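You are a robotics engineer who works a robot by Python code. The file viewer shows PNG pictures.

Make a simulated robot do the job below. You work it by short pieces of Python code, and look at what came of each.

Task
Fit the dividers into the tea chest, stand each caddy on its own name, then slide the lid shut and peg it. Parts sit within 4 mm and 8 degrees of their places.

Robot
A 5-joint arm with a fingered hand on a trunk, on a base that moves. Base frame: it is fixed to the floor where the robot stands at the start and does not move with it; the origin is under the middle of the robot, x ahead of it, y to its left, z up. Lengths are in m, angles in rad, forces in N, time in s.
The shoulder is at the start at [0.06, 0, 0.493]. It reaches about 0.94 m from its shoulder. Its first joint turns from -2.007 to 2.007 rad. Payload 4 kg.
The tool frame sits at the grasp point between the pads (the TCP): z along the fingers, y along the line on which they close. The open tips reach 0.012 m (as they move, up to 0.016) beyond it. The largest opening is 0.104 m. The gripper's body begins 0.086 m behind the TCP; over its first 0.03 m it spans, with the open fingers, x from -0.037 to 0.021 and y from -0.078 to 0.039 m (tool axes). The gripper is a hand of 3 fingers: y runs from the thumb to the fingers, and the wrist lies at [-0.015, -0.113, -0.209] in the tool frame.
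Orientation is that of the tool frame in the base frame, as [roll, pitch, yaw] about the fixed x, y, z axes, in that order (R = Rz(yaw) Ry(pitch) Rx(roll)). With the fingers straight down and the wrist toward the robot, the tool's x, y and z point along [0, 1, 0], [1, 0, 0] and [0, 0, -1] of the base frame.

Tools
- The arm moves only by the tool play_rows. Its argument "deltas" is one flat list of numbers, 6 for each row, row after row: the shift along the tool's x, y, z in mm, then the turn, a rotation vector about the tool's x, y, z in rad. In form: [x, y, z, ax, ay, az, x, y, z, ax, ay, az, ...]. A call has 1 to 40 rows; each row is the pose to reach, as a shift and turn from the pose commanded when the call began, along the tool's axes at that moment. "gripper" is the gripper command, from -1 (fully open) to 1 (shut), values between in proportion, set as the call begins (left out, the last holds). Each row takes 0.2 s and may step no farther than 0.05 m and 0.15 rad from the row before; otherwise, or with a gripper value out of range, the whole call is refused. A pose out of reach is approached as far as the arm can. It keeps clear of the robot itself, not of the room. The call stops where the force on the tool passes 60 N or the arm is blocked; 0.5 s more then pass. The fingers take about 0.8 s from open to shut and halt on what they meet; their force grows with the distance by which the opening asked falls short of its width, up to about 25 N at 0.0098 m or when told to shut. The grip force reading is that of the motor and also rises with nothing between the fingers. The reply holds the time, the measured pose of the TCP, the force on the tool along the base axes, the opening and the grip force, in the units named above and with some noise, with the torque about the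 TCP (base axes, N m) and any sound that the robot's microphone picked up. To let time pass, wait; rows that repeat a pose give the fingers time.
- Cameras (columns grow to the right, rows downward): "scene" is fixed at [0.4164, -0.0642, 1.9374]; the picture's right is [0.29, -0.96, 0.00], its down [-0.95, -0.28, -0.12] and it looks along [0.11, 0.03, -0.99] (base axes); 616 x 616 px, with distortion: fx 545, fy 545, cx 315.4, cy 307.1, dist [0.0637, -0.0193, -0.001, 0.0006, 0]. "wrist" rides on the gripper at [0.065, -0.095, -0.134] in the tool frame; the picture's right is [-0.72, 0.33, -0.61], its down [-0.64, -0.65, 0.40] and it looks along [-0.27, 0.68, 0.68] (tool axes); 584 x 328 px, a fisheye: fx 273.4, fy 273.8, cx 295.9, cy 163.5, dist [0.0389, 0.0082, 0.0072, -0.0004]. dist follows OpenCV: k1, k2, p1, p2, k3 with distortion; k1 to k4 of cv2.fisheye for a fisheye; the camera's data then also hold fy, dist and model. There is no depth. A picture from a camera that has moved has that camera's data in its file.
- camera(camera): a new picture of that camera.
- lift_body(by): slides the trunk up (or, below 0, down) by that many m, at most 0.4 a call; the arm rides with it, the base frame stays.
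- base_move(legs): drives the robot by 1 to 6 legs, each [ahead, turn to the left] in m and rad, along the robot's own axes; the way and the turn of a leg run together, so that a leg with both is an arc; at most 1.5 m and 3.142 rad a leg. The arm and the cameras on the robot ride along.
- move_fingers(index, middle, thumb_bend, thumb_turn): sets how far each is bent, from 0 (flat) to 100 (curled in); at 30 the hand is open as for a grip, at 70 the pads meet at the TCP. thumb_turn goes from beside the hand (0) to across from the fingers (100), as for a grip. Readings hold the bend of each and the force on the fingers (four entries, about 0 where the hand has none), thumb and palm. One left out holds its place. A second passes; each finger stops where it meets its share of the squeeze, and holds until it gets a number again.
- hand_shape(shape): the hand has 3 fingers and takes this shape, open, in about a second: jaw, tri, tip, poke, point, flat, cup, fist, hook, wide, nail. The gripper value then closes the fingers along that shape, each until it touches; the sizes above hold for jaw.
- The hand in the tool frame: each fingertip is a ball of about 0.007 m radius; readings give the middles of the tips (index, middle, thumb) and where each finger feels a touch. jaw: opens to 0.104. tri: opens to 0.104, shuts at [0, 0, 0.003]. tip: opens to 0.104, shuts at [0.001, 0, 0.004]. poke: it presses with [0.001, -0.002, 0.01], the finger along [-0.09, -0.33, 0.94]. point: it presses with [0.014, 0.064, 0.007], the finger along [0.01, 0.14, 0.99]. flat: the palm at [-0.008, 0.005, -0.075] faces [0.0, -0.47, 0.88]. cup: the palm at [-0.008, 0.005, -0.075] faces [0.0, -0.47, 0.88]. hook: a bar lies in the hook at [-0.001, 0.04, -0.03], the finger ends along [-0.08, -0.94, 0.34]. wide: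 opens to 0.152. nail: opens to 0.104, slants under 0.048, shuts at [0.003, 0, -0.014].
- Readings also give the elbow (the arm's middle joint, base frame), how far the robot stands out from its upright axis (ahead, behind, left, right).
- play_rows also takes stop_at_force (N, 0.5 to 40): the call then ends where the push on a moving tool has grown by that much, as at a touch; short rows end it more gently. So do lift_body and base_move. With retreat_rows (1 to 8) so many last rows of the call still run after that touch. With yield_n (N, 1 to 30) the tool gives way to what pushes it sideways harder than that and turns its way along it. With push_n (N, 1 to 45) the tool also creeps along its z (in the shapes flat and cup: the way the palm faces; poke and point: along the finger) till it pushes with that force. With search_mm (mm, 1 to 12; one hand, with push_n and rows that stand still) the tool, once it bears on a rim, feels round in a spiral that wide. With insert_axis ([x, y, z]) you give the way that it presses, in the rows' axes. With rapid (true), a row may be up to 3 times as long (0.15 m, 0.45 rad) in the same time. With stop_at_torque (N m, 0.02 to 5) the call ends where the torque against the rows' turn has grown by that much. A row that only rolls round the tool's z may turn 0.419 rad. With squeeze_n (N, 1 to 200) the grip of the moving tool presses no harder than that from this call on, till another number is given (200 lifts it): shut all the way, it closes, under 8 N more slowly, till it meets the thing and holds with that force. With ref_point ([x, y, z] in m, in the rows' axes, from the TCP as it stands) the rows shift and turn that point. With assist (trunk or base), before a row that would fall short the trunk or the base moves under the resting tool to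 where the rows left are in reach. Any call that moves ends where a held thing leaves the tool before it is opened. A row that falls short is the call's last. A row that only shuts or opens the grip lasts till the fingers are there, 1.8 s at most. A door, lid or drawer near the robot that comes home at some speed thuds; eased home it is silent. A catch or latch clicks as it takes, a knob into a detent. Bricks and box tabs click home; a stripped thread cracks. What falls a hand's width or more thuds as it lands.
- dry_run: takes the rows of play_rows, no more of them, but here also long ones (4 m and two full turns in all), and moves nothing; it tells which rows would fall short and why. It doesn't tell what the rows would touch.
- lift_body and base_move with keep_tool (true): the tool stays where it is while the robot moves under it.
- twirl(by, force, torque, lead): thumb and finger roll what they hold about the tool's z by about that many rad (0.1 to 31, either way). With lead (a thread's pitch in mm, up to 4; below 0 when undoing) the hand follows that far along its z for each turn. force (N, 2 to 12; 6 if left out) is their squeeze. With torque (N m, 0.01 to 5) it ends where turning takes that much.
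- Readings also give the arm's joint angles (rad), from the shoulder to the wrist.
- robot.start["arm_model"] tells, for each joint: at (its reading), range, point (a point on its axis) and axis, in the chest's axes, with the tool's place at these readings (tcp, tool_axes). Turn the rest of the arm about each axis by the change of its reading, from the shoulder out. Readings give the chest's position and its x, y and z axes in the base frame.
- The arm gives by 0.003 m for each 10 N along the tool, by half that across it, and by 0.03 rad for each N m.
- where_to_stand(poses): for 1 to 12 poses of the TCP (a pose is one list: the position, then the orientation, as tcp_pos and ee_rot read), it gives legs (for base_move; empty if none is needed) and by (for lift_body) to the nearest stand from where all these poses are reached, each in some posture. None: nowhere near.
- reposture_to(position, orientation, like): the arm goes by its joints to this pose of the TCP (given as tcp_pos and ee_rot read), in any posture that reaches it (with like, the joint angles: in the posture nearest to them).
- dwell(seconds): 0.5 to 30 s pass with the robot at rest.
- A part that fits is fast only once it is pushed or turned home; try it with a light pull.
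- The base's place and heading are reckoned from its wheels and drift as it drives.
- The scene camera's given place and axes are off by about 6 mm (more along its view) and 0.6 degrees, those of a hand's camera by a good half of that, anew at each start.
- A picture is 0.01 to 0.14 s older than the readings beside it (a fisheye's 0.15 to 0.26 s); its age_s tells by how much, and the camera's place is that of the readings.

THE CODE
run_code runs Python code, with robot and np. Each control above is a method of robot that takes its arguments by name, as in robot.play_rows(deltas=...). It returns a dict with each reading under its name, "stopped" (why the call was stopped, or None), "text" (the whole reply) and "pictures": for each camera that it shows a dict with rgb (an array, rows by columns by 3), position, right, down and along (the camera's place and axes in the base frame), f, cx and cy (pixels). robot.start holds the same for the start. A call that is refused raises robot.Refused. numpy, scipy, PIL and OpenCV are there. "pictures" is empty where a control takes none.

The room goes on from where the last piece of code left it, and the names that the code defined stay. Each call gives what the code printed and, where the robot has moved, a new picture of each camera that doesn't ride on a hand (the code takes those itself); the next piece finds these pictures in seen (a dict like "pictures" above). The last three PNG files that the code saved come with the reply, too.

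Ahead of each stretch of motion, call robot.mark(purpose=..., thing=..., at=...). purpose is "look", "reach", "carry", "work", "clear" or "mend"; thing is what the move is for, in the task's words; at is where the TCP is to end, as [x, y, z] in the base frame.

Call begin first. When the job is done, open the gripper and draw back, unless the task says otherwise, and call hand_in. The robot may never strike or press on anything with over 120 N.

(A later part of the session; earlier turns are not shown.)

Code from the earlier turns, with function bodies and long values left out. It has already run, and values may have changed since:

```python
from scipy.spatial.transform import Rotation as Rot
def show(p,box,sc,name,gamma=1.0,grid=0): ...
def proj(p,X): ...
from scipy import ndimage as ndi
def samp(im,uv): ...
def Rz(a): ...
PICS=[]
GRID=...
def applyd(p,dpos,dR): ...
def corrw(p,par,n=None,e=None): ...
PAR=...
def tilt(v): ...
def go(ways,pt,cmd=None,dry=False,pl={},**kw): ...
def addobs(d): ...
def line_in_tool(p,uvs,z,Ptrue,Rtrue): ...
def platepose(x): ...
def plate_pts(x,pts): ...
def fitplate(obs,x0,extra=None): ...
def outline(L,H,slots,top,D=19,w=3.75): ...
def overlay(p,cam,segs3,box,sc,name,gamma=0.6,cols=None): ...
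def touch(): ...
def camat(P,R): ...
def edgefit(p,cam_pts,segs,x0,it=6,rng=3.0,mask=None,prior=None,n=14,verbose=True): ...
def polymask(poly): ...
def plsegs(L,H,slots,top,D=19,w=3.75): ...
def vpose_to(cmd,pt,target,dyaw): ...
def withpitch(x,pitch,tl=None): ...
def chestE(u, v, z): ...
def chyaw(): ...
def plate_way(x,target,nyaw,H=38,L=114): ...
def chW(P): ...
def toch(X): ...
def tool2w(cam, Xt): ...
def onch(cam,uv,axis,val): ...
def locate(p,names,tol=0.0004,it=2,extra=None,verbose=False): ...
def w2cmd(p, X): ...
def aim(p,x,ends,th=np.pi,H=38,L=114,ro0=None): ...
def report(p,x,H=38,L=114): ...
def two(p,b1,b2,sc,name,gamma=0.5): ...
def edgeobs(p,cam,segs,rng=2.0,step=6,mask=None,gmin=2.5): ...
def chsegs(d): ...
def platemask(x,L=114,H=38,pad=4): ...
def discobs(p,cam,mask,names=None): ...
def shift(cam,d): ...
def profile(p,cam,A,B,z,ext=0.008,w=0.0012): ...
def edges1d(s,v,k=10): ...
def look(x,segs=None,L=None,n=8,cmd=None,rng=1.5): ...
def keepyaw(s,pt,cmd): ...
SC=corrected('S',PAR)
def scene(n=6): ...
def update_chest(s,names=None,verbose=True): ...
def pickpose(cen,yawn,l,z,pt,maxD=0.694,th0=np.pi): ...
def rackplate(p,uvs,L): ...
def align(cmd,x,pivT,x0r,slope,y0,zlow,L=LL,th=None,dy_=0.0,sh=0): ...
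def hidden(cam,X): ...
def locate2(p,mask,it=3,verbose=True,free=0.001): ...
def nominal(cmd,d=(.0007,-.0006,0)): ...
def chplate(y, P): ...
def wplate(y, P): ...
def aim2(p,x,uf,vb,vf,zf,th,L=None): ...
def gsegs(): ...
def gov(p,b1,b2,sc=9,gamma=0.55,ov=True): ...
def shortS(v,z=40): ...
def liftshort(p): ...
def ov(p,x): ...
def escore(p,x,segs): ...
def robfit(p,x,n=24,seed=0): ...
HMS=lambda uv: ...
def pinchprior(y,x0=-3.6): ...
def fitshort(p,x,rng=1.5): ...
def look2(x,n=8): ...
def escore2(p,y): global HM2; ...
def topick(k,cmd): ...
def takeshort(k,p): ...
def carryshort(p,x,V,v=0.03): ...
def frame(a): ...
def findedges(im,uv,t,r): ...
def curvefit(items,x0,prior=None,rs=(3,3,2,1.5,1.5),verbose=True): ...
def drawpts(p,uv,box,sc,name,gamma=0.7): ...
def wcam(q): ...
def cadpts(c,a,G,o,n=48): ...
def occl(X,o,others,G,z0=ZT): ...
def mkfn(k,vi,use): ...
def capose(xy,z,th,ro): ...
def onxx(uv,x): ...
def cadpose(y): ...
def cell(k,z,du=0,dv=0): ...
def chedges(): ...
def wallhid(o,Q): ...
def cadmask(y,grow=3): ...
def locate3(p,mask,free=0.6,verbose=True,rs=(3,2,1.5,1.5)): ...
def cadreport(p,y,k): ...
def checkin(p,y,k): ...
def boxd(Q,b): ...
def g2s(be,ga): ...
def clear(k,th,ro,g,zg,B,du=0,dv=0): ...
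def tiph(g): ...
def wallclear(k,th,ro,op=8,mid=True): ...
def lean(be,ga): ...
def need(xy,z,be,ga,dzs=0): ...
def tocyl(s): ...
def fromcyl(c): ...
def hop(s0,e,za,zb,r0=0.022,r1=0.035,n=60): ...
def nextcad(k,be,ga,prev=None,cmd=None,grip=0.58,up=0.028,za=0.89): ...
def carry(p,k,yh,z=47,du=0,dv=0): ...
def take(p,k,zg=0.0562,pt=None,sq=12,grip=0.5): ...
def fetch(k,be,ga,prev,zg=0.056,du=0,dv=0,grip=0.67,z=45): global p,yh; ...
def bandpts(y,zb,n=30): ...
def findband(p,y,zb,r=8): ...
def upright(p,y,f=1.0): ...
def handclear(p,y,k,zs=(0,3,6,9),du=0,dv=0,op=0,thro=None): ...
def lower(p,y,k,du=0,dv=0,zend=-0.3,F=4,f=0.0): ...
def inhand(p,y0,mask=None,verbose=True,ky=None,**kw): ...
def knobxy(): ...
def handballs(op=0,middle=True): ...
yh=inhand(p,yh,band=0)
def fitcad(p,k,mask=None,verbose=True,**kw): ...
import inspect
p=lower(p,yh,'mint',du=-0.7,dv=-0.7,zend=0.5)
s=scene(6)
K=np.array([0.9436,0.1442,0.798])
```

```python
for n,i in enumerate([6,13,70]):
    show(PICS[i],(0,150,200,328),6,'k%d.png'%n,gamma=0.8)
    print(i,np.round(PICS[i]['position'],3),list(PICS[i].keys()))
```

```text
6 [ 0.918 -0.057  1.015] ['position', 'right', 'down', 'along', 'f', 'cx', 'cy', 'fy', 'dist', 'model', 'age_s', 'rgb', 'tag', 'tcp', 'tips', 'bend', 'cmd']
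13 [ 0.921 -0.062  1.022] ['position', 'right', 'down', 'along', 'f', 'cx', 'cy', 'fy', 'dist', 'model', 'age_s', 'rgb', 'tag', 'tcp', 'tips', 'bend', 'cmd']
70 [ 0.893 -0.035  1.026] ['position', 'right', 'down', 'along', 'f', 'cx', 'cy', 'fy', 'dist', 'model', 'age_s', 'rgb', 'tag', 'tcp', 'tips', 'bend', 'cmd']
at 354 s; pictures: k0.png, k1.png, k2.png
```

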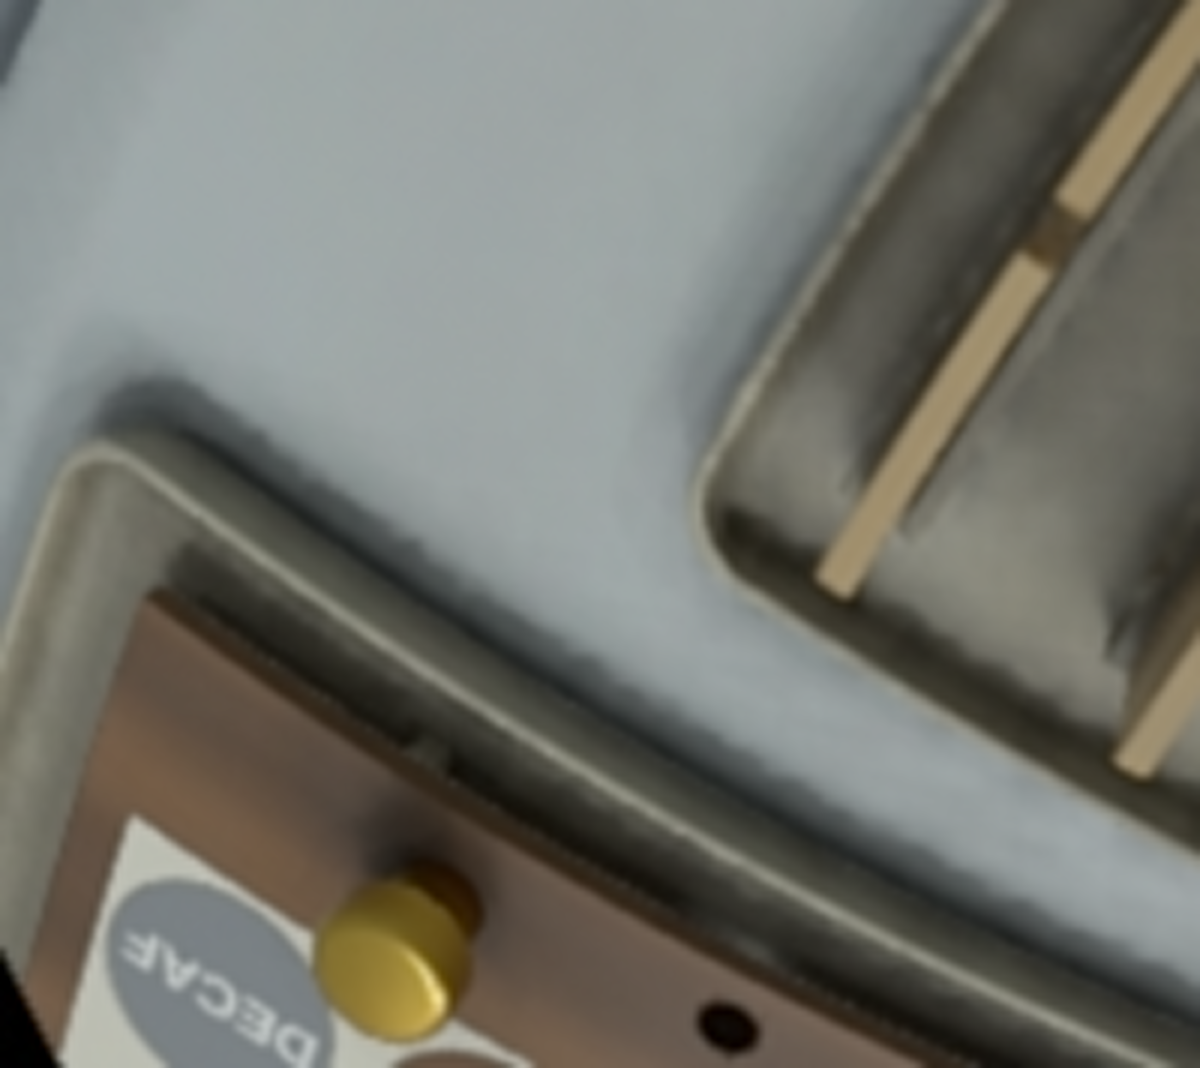

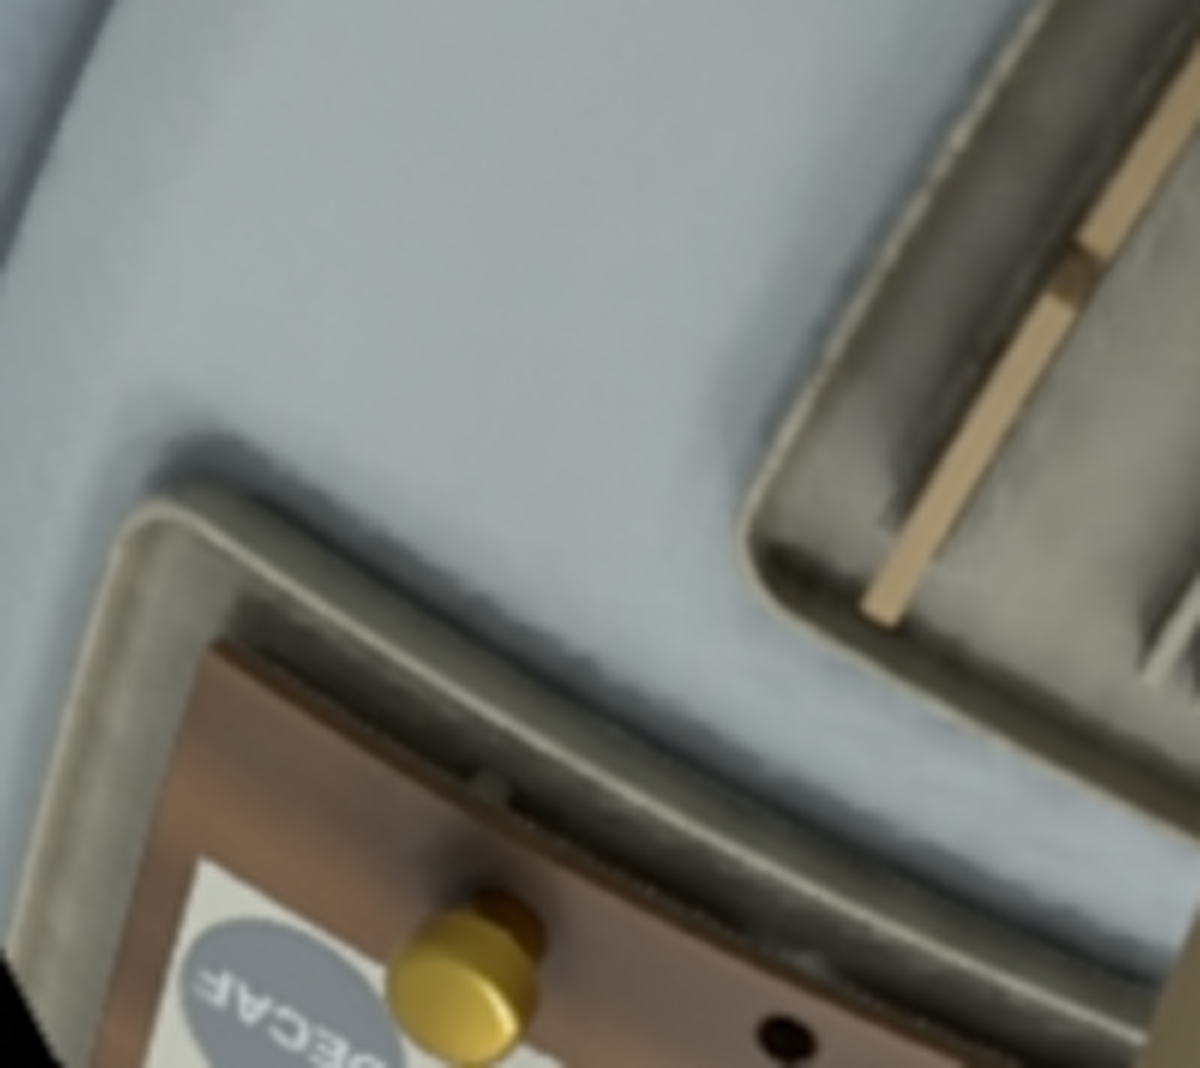

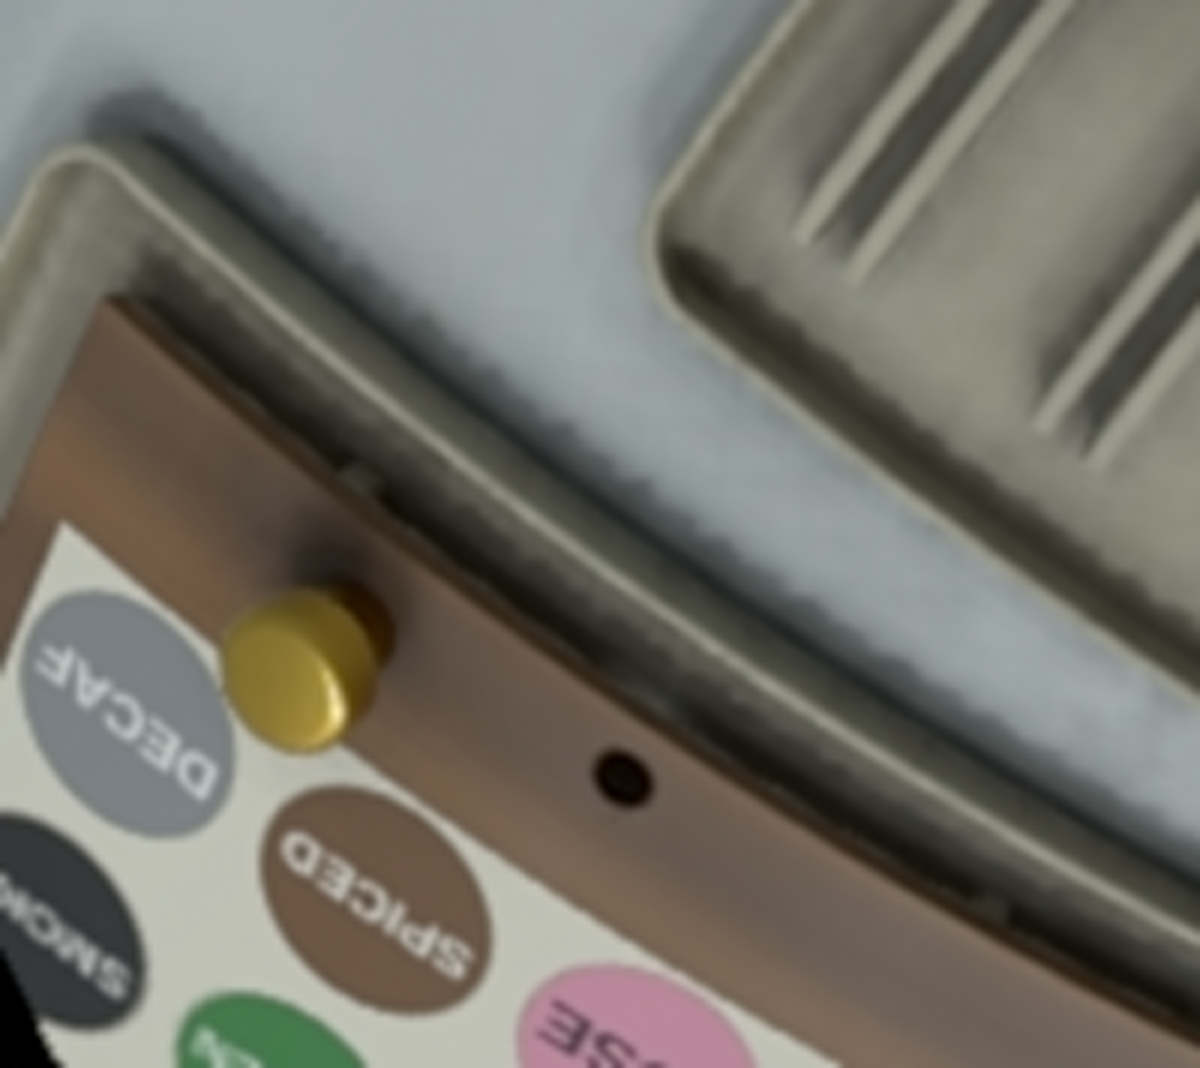

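```python
print(GRID)
# lid geometry in mm: u0,u1,hw,th,uk,vk,rh,zk,hh,rs,uh,rhole,pitch,rdisc,lu,lv
LG=dict(u0=-116.,u1=86.,hw=114.,th=4.,uk=-91.,vk=-63.,rh=11.,zk=22.,hh=9.,rs=8.,uh=-105.,vh=0.,rhole=4.5,pu=53.,rd=22.5,lu=78.,lv=104.)
def lidpts(G,o,parts='all'):
    "model points in lid mm; o: camera in lid mm"
    X=[];T=[];K=[]
    def seg(a,b,n,k):
        a=np.array(a,float);b=np.array(b,float); t=np.linspace(0.04,0.96,n)[:,None]; X.append(a+(b-a)*t); T.append(np.tile((b-a)/np.linalg.norm(b-a),(n,1))); K.append(np.full(n,k))
    def circ(c,r,ph,k):
        X.append(np.array(c)+r*np.c_[np.cos(ph),np.sin(ph),0*ph]); T.append(np.c_[-np.sin(ph),np.cos(ph),0*ph]); K.append(np.full(len(ph),k))
    u0,u1,hw,th=G['u0'],G['u1'],G['hw'],G['th']
    zz=lambda vis:-th if vis else 0
    z=zz(o[0]<u0); seg((u0,-hw,z),(u0,hw,z),30,0)
    z=zz(o[0]>u1); seg((u1,-hw,z),(u1,hw,z),30,1)
    z=zz(o[1]>hw); seg((u0,hw,z),(u1,hw,z),30,2)
    z=zz(o[1]<-hw); seg((u0,-hw,z),(u1,-hw,z),30,3)
    a=np.linspace(0,2*np.pi,17)[:-1]
    circ((G['uh'],G['vh'],0),G['rhole'],a,4)
    for k,(i,j) in GRID.items(): circ((i*G['pu'],j*G['pu'],0),G['rd'],a+0.1,5)
    lu,lv=G['lu'],G['lv']
    seg((-lu,-lv,0),(-lu,lv,0),20,6);seg((lu,-lv,0),(lu,lv,0),20,6);seg((-lu,lv,0),(lu,lv,0),20,6);seg((-lu,-lv,0),(lu,-lv,0),20,6)
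    c=np.array([G['uk'],G['vk'],0]); d=o-c; a0=np.arctan2(d[1],d[0]); h=np.linspace(-1,1,11)
    circ(c+[0,0,G['zk']-0.4],G['rh']-0.4,a0+np.pi+h*1.4,7); circ(c+[0,0,G['zk']-G['hh']+0.4],G['rh']-0.4,a0+h*1.4,8); circ(c,G['rs'],a0+h*1.2,9)
    X=np.concatenate(X);T=np.concatenate(T);K=np.concatenate(K)
    t=np.linspace(0,1,30)[:,None,None]*(G['zk']+1)/np.maximum(o[2],30); w=X[None]+(o-X)[None]*t; rr=np.linalg.norm((w-c)[...,:2],axis=2)
    hid=((w[...,2]>G['zk']-G['hh']-1)&(rr<G['rh']+1.5)|((K!=9)[None]&(rr<G['rs']+1.5))).any(0)&(K!=7)&(K!=8)
    return X,T,K,~hid
def lidfn(cam,Pl,Rl,G):
    o=(cam['position']-Pl)@Rl*1000; X,T,K,ok=lidpts(G,o); return Pl+X/1000@Rl.T,T@Rl.T,K,ok
L=PAR['LID']; Pl=L[:3].copy(); Rl=Rz(L[3])
print(np.round((PAR['pknobL']-Pl)@Rl*1000,1),np.round((PAR['phole']-Pl)@Rl*1000,1))
LG['uk'],LG['vk']=((PAR['pknobL']-Pl)@Rl*1000)[:2]
SL=scene(10)
X,T,K,ok=lidfn(SL,Pl,Rl,LG); drawpts(SL,proj(SL,X[ok]),(190,45,335,205),7,'s1.png')
```

```text
{'mint': (1, 1.5), 'lemon': (1, 0.5), 'breakfast': (1, -0.5), 'jasmine': (1, -1.5), 'ginger': (0, 1.5), 'berry': (0, 0.5), 'green': (0, -0.5), 'smoky': (0, -1.5), 'evening': (-1, 1.5), 'rose': (-1, 0.5), 'spiced': (-1, -0.5), 'decaf': (-1, -1.5)}
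[-97.1 -50.3  19.9] [-103.9   -1.    -2. ]
at 354 s; pictures: s1.png
```

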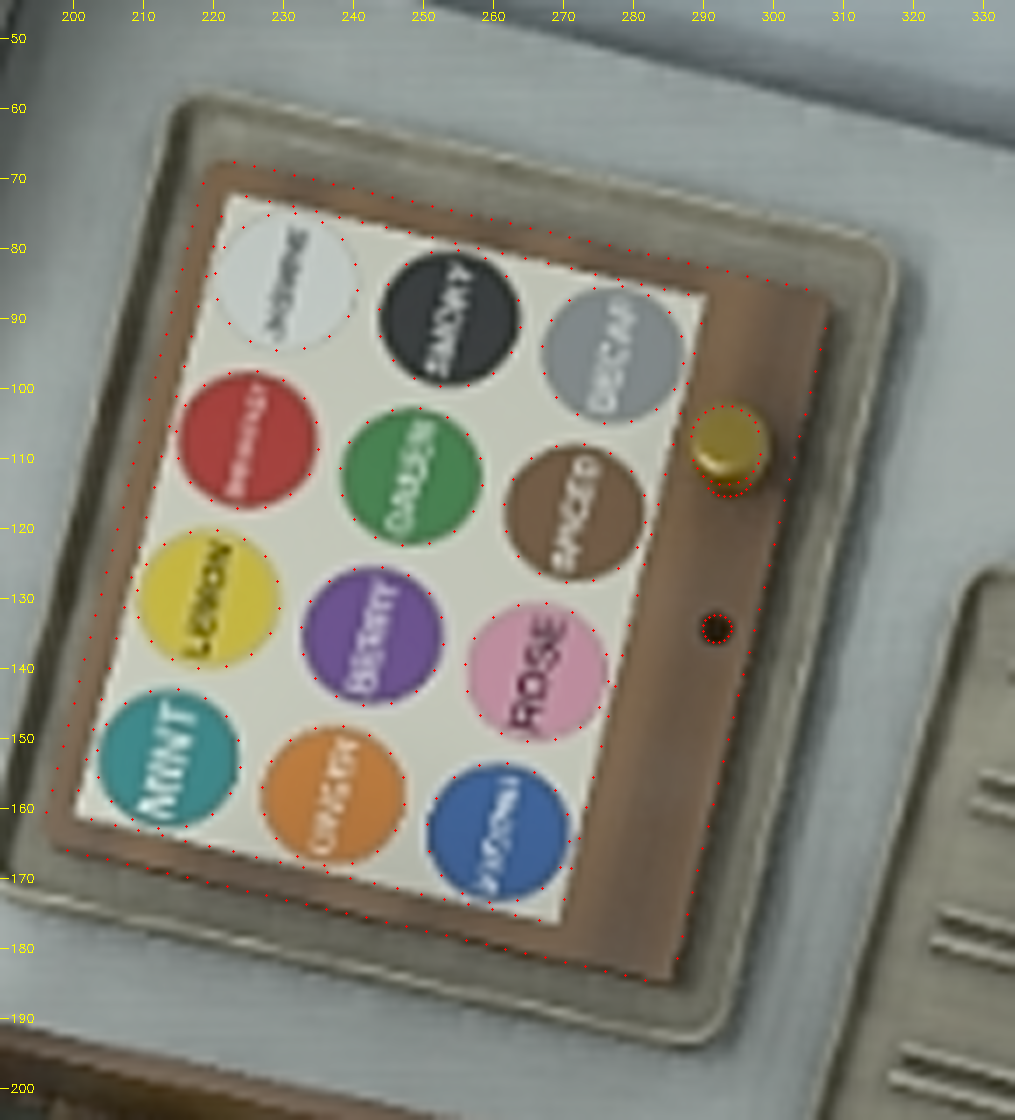

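```python
idx=[6,13,68,70,62]
e1=PAR['E1']
cams=[corrw(PICS[i],PAR,None,e1) for i in idx]
keys=['u0','u1','hw','th','uk','vk','rh','zk','hh','rs','uh','vh','rhole','pu','rd','lu','lv']
def unpack(x):
    G=dict(zip(keys,x[4:4+len(keys)])); return x[:3]/1000,Rz(x[3]/1000),G
def adj(cam,d):
    return applyd(cam,cam['position']+d[:3]/1000,Rot.from_rotvec(d[3:]/1000).as_matrix())
n0=4+len(keys)
def mk_(j):
    def fn(x):
        Pl,Rl,G=unpack(x); cam=SL if j<0 else adj(cams[j],x[n0+6*j:n0+6*j+6]); X,T,K,ok=lidfn(cam,Pl,Rl,G); return cam,X,T,ok
    return fn
x0=np.r_[L[:4]*1000,[LG[k] for k in keys],np.zeros(6*len(idx))]
for j,i in enumerate(idx[:3]):
    cam,X,T,ok=mk_(j)(x0); drawpts(PICS[i],proj(cam,X[ok]),(0,150,260,328),4.5,'k%d.png'%j)
```

```text
at 354 s; pictures: k0.png, k1.png, k2.png
```

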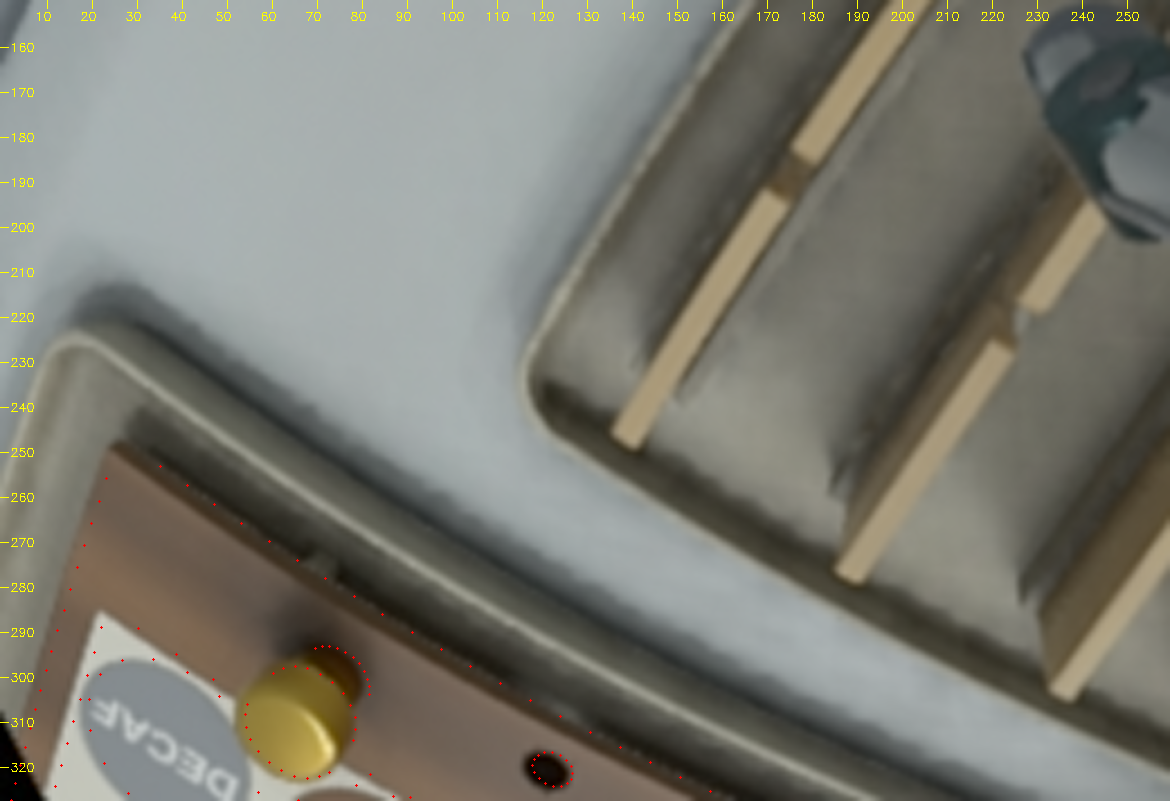

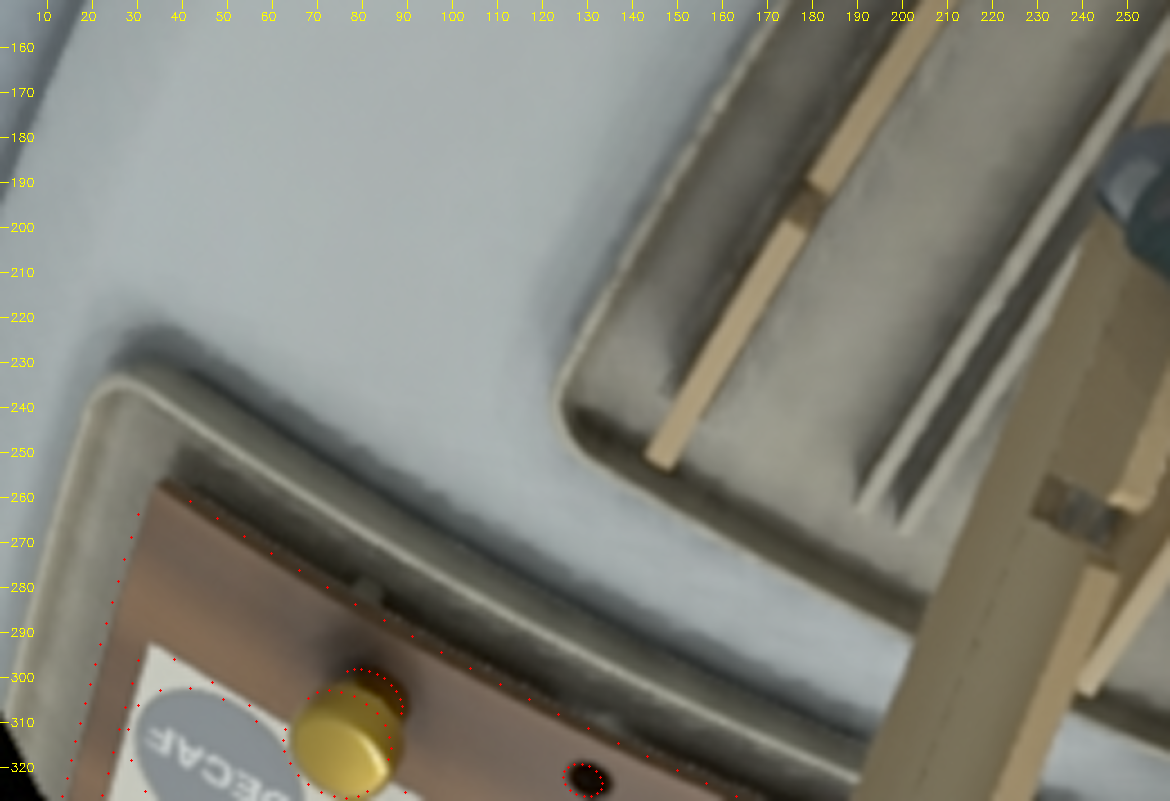

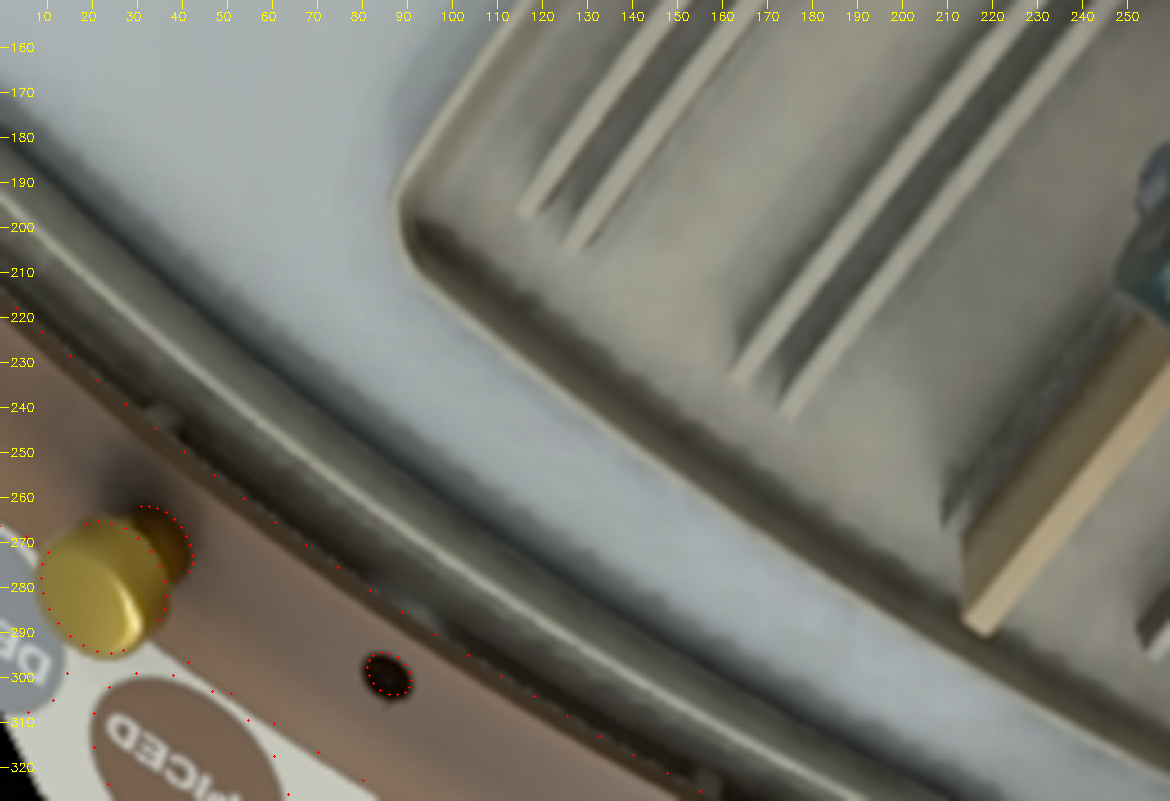

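```python
LG['lu']=79.5; LG['lv']=106; x0=np.r_[L[:4]*1000,[LG[k] for k in keys],np.zeros(6*len(idx))]
mright=lambda uv:(uv[:,0]>180)|(uv[:,0]<8)
items=[(SL['rgb'],None,mk_(-1))]+[(PICS[i]['rgb'],mright,mk_(j)) for j,i in enumerate(idx)]
x=curvefit(items,x0,prior=lambda x:np.r_[(x[n0:]/np.tile([1.5]*3+[5]*3,len(idx)))*0.6,(x[7]-4)/2*0.3],rs=(3,2,1.5,1.5,1.2))
Pl,Rl,G=unpack(x); print(np.round(x[:4],1),{k:round(v,1) for k,v in G.items()}); print(np.round(x[n0:].reshape(-1,6),1))
cam,X,T,ok=mk_(-1)(x); drawpts(SL,proj(SL,X[ok]),(190,45,335,205),7,'s1.png')
for j in (0,3):
    cam,X,T,ok=mk_(j)(x); drawpts(PICS[idx[j]],proj(cam,X[ok]),(0,190,180,328),6,'k%d.png'%j)
```

```text
curvefit n [404, 89, 82, 79, 135, 126] med 0.09
[ 886.2  238.2  779.  1639.3] {'u0': np.float64(-116.3), 'u1': np.float64(136.0), 'hw': np.float64(114.4), 'th': np.float64(-0.4), 'uk': np.float64(-98.3), 'vk': np.float64(-49.8), 'rh': np.float64(12.0), 'zk': np.float64(22.7), 'hh': np.float64(9.5), 'rs': np.float64(8.1), 'uh': np.float64(-105.0), 'vh': np.float64(0.2), 'rhole': np.float64(5.1), 'pu': np.float64(52.9), 'rd': np.float64(22.3), 'lu': np.float64(77.5), 'lv': np.float64(103.8)}
[[-0.6  0.  -0.8 -0.6  4.3  0.3]
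 [ 0.6  0.2  1.1  1.5 -0.5 -0.7]
 [-0.3  0.1 -0.4 -0.9 -0.1  0.6]
 [ 0.4  0.2  0.5  0.9 -0.9  0.6]
 [-0.4  1.2 -0.2  1.4  0.4  1.9]]
at 354 s; pictures: s1.png, k0.png, k3.png
```

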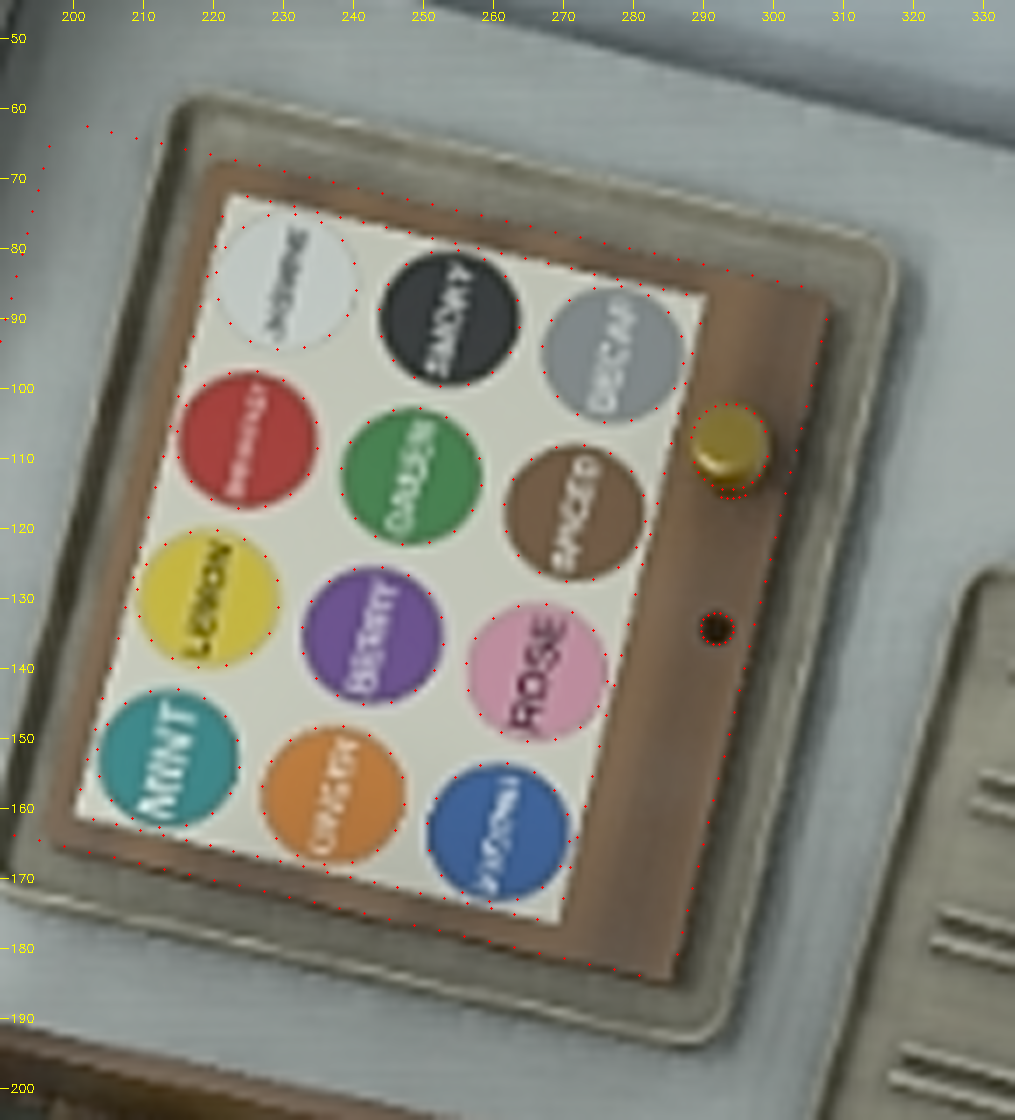

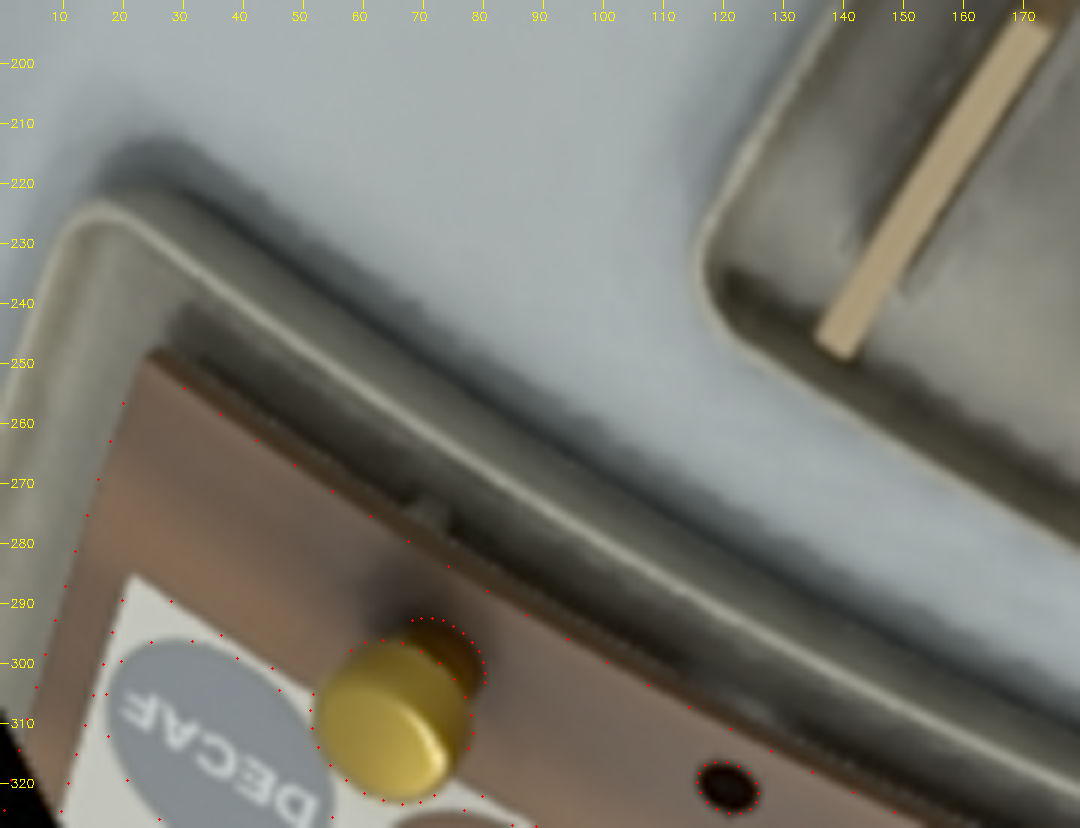

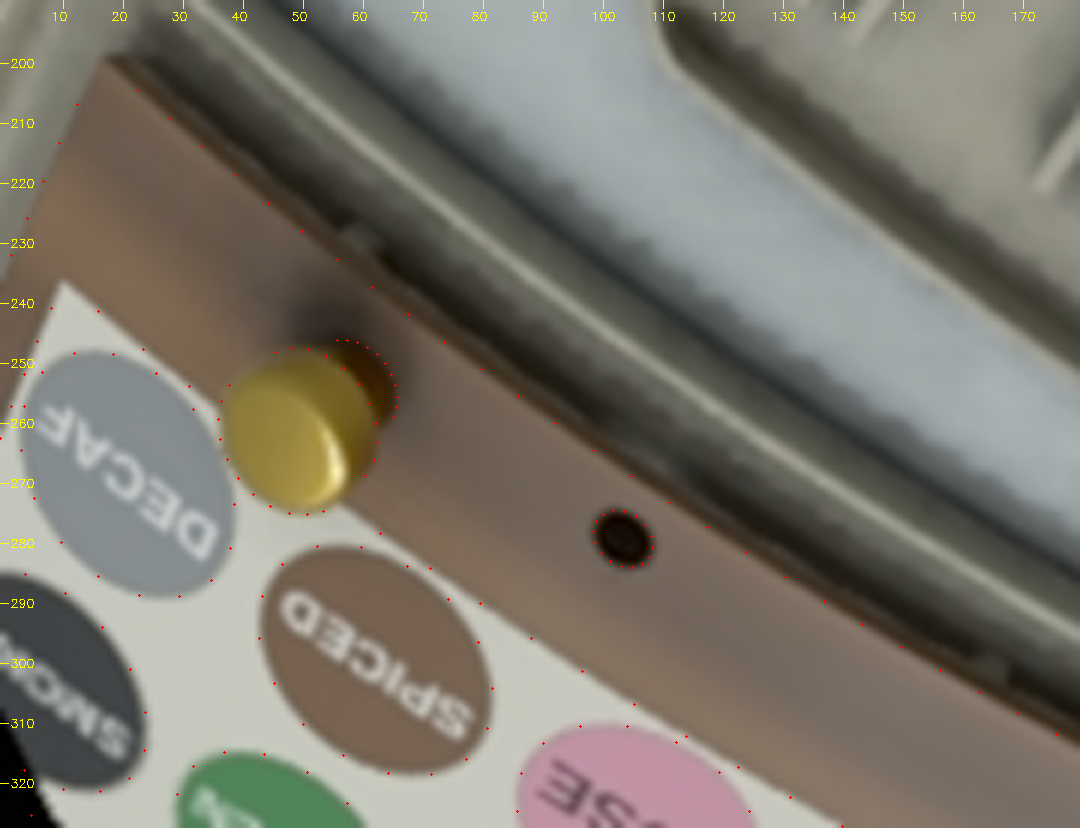

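```python
LG.update({k:float(v) for k,v in G.items() if k not in('u1','th')}); LG['u1']=86.5; LG['th']=4.
PL0,RL0=Pl.copy(),Rl.copy(); XF=x.copy()
CAMS={i:adj(cams[j],x[n0+6*j:n0+6*j+6]) for j,i in enumerate(idx)}; CAMS['S']=SL
def lw(P): return PL0+np.array(P,float).reshape(-1,3)/1000@RL0.T
# intensity profile across the front (right) side, expressed as u on the plane z=0 of the lid
for k,cam in CAMS.items():
    o=(cam['position']-PL0)@RL0*1000
    us=np.arange(-175,-105,0.5); vs=np.r_[np.linspace(-100,-72,8),np.linspace(10,45,8)] if k in(70,62,'S') else np.linspace(-100,-72,8) if k in (6,13) else np.linspace(10,45,8)
    pr=np.array([samp(cam['rgb'],proj(cam,lw(np.c_[us,0*us+v,0*us]))).mean(1) for v in vs]).mean(0)
    sel=(us>-150)&(us<-122); 
    hp=pr-ndi.gaussian_filter1d(pr,5); i=np.argmax(np.where(sel,hp,-99)); ur=us[i]+0.25*(hp[i-1]-hp[i+1])/(hp[i-1]-2*hp[i]+hp[i+1])
    print(k,np.round(o),'rim u',round(ur,2),'slope',round((o[0]-ur)/o[2],3)); print('   ',np.round(pr[::2]).astype(int))
```

```text
6 [-298.   -6.  232.] rim u -135.79 slope -0.698
    [147 147 147 147 147 146 146 146 145 144 143 142 140 138 136 133 130 127 123 117 105  89  74  63  57  52  44  33  25  26  34  40  45  50  54  58  61  69  91
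 109  98  70  58  55  48  38  31  28  25  23  21  17  14  15  22  27  27  26  30  45  59  63  62  61  60  60  60  59  59  58]
13 [-303.  -10.  240.] rim u -135.84 slope -0.694
    [150 150 150 150 150 150 149 149 149 148 147 145 144 141 139 136 134 131 127 120 108  91  75  65  59  53  45  35  27  27  35  41  45  50  54  58  62  70  91
 110  99  74  62  57  49  39  33  30  28  24  21  18  15  16  22  27  27  26  31  46  60  65  64  63  62  61  61  61  61  60]
68 [-275.   18.  203.] rim u -135.52 slope -0.686
    [116 125 128 131 135 138 140 141 142 142 142 142 141 141 140 139 137 135 132 126 117 104  89  75  65  56  46  36  27  23  28  33  35  39  43  49  53  60  83
 112 111  82  65  56  45  37  33  29  25  21  15  11  11  12  21  27  26  25  29  52  74  81  79  77  76  75  74  73  72  72]
70 [-274.   16.  244.] rim u -135.45 slope -0.57
    [132 136 138 139 140 142 143 143 144 144 144 143 143 142 141 140 139 137 134 131 127 120 110  95  79  68  60  53  44  33  26  28  36  42  46  50  54  61  81
 107 110  87  70  66  63  54  43  36  32  28  23  17  14  12  15  24  27  26  31  50  67  72  71  69  68  67  67  66  66  65]
62 [-275.   64.  242.] rim u -135.41 slope -0.577
    [133 137 136 136 138 140 142 142 143 144 144 143 143 143 142 141 139 137 134 131 127 121 110  95  79  68  61  55  46  35  27  29  37  44  48  53  57  63  82
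 108 112  90  73  69  65  55  46  38  34  31  27  22  18  16  19  25  28  27  31  45  59  64  64  63  63  63  63  63  63  63]
S [-268.  488. 1158.] rim u -134.38 slope -0.115
    [114 123 124 123 122 123 124 126 127 128 129 130 130 131 131 130 130 129 129 128 127 126 124 122 120 119 117 114 106  95  85  78  73  67  58  50  45  47  57
  74  91  96  89  80  75  75  76  77  74  68  59  52  47  43  38  33  30  30  37  46  56  61  61  59  57  56  55  55  54  54]
at 354 s; pictures: none, as the robot has not moved
```

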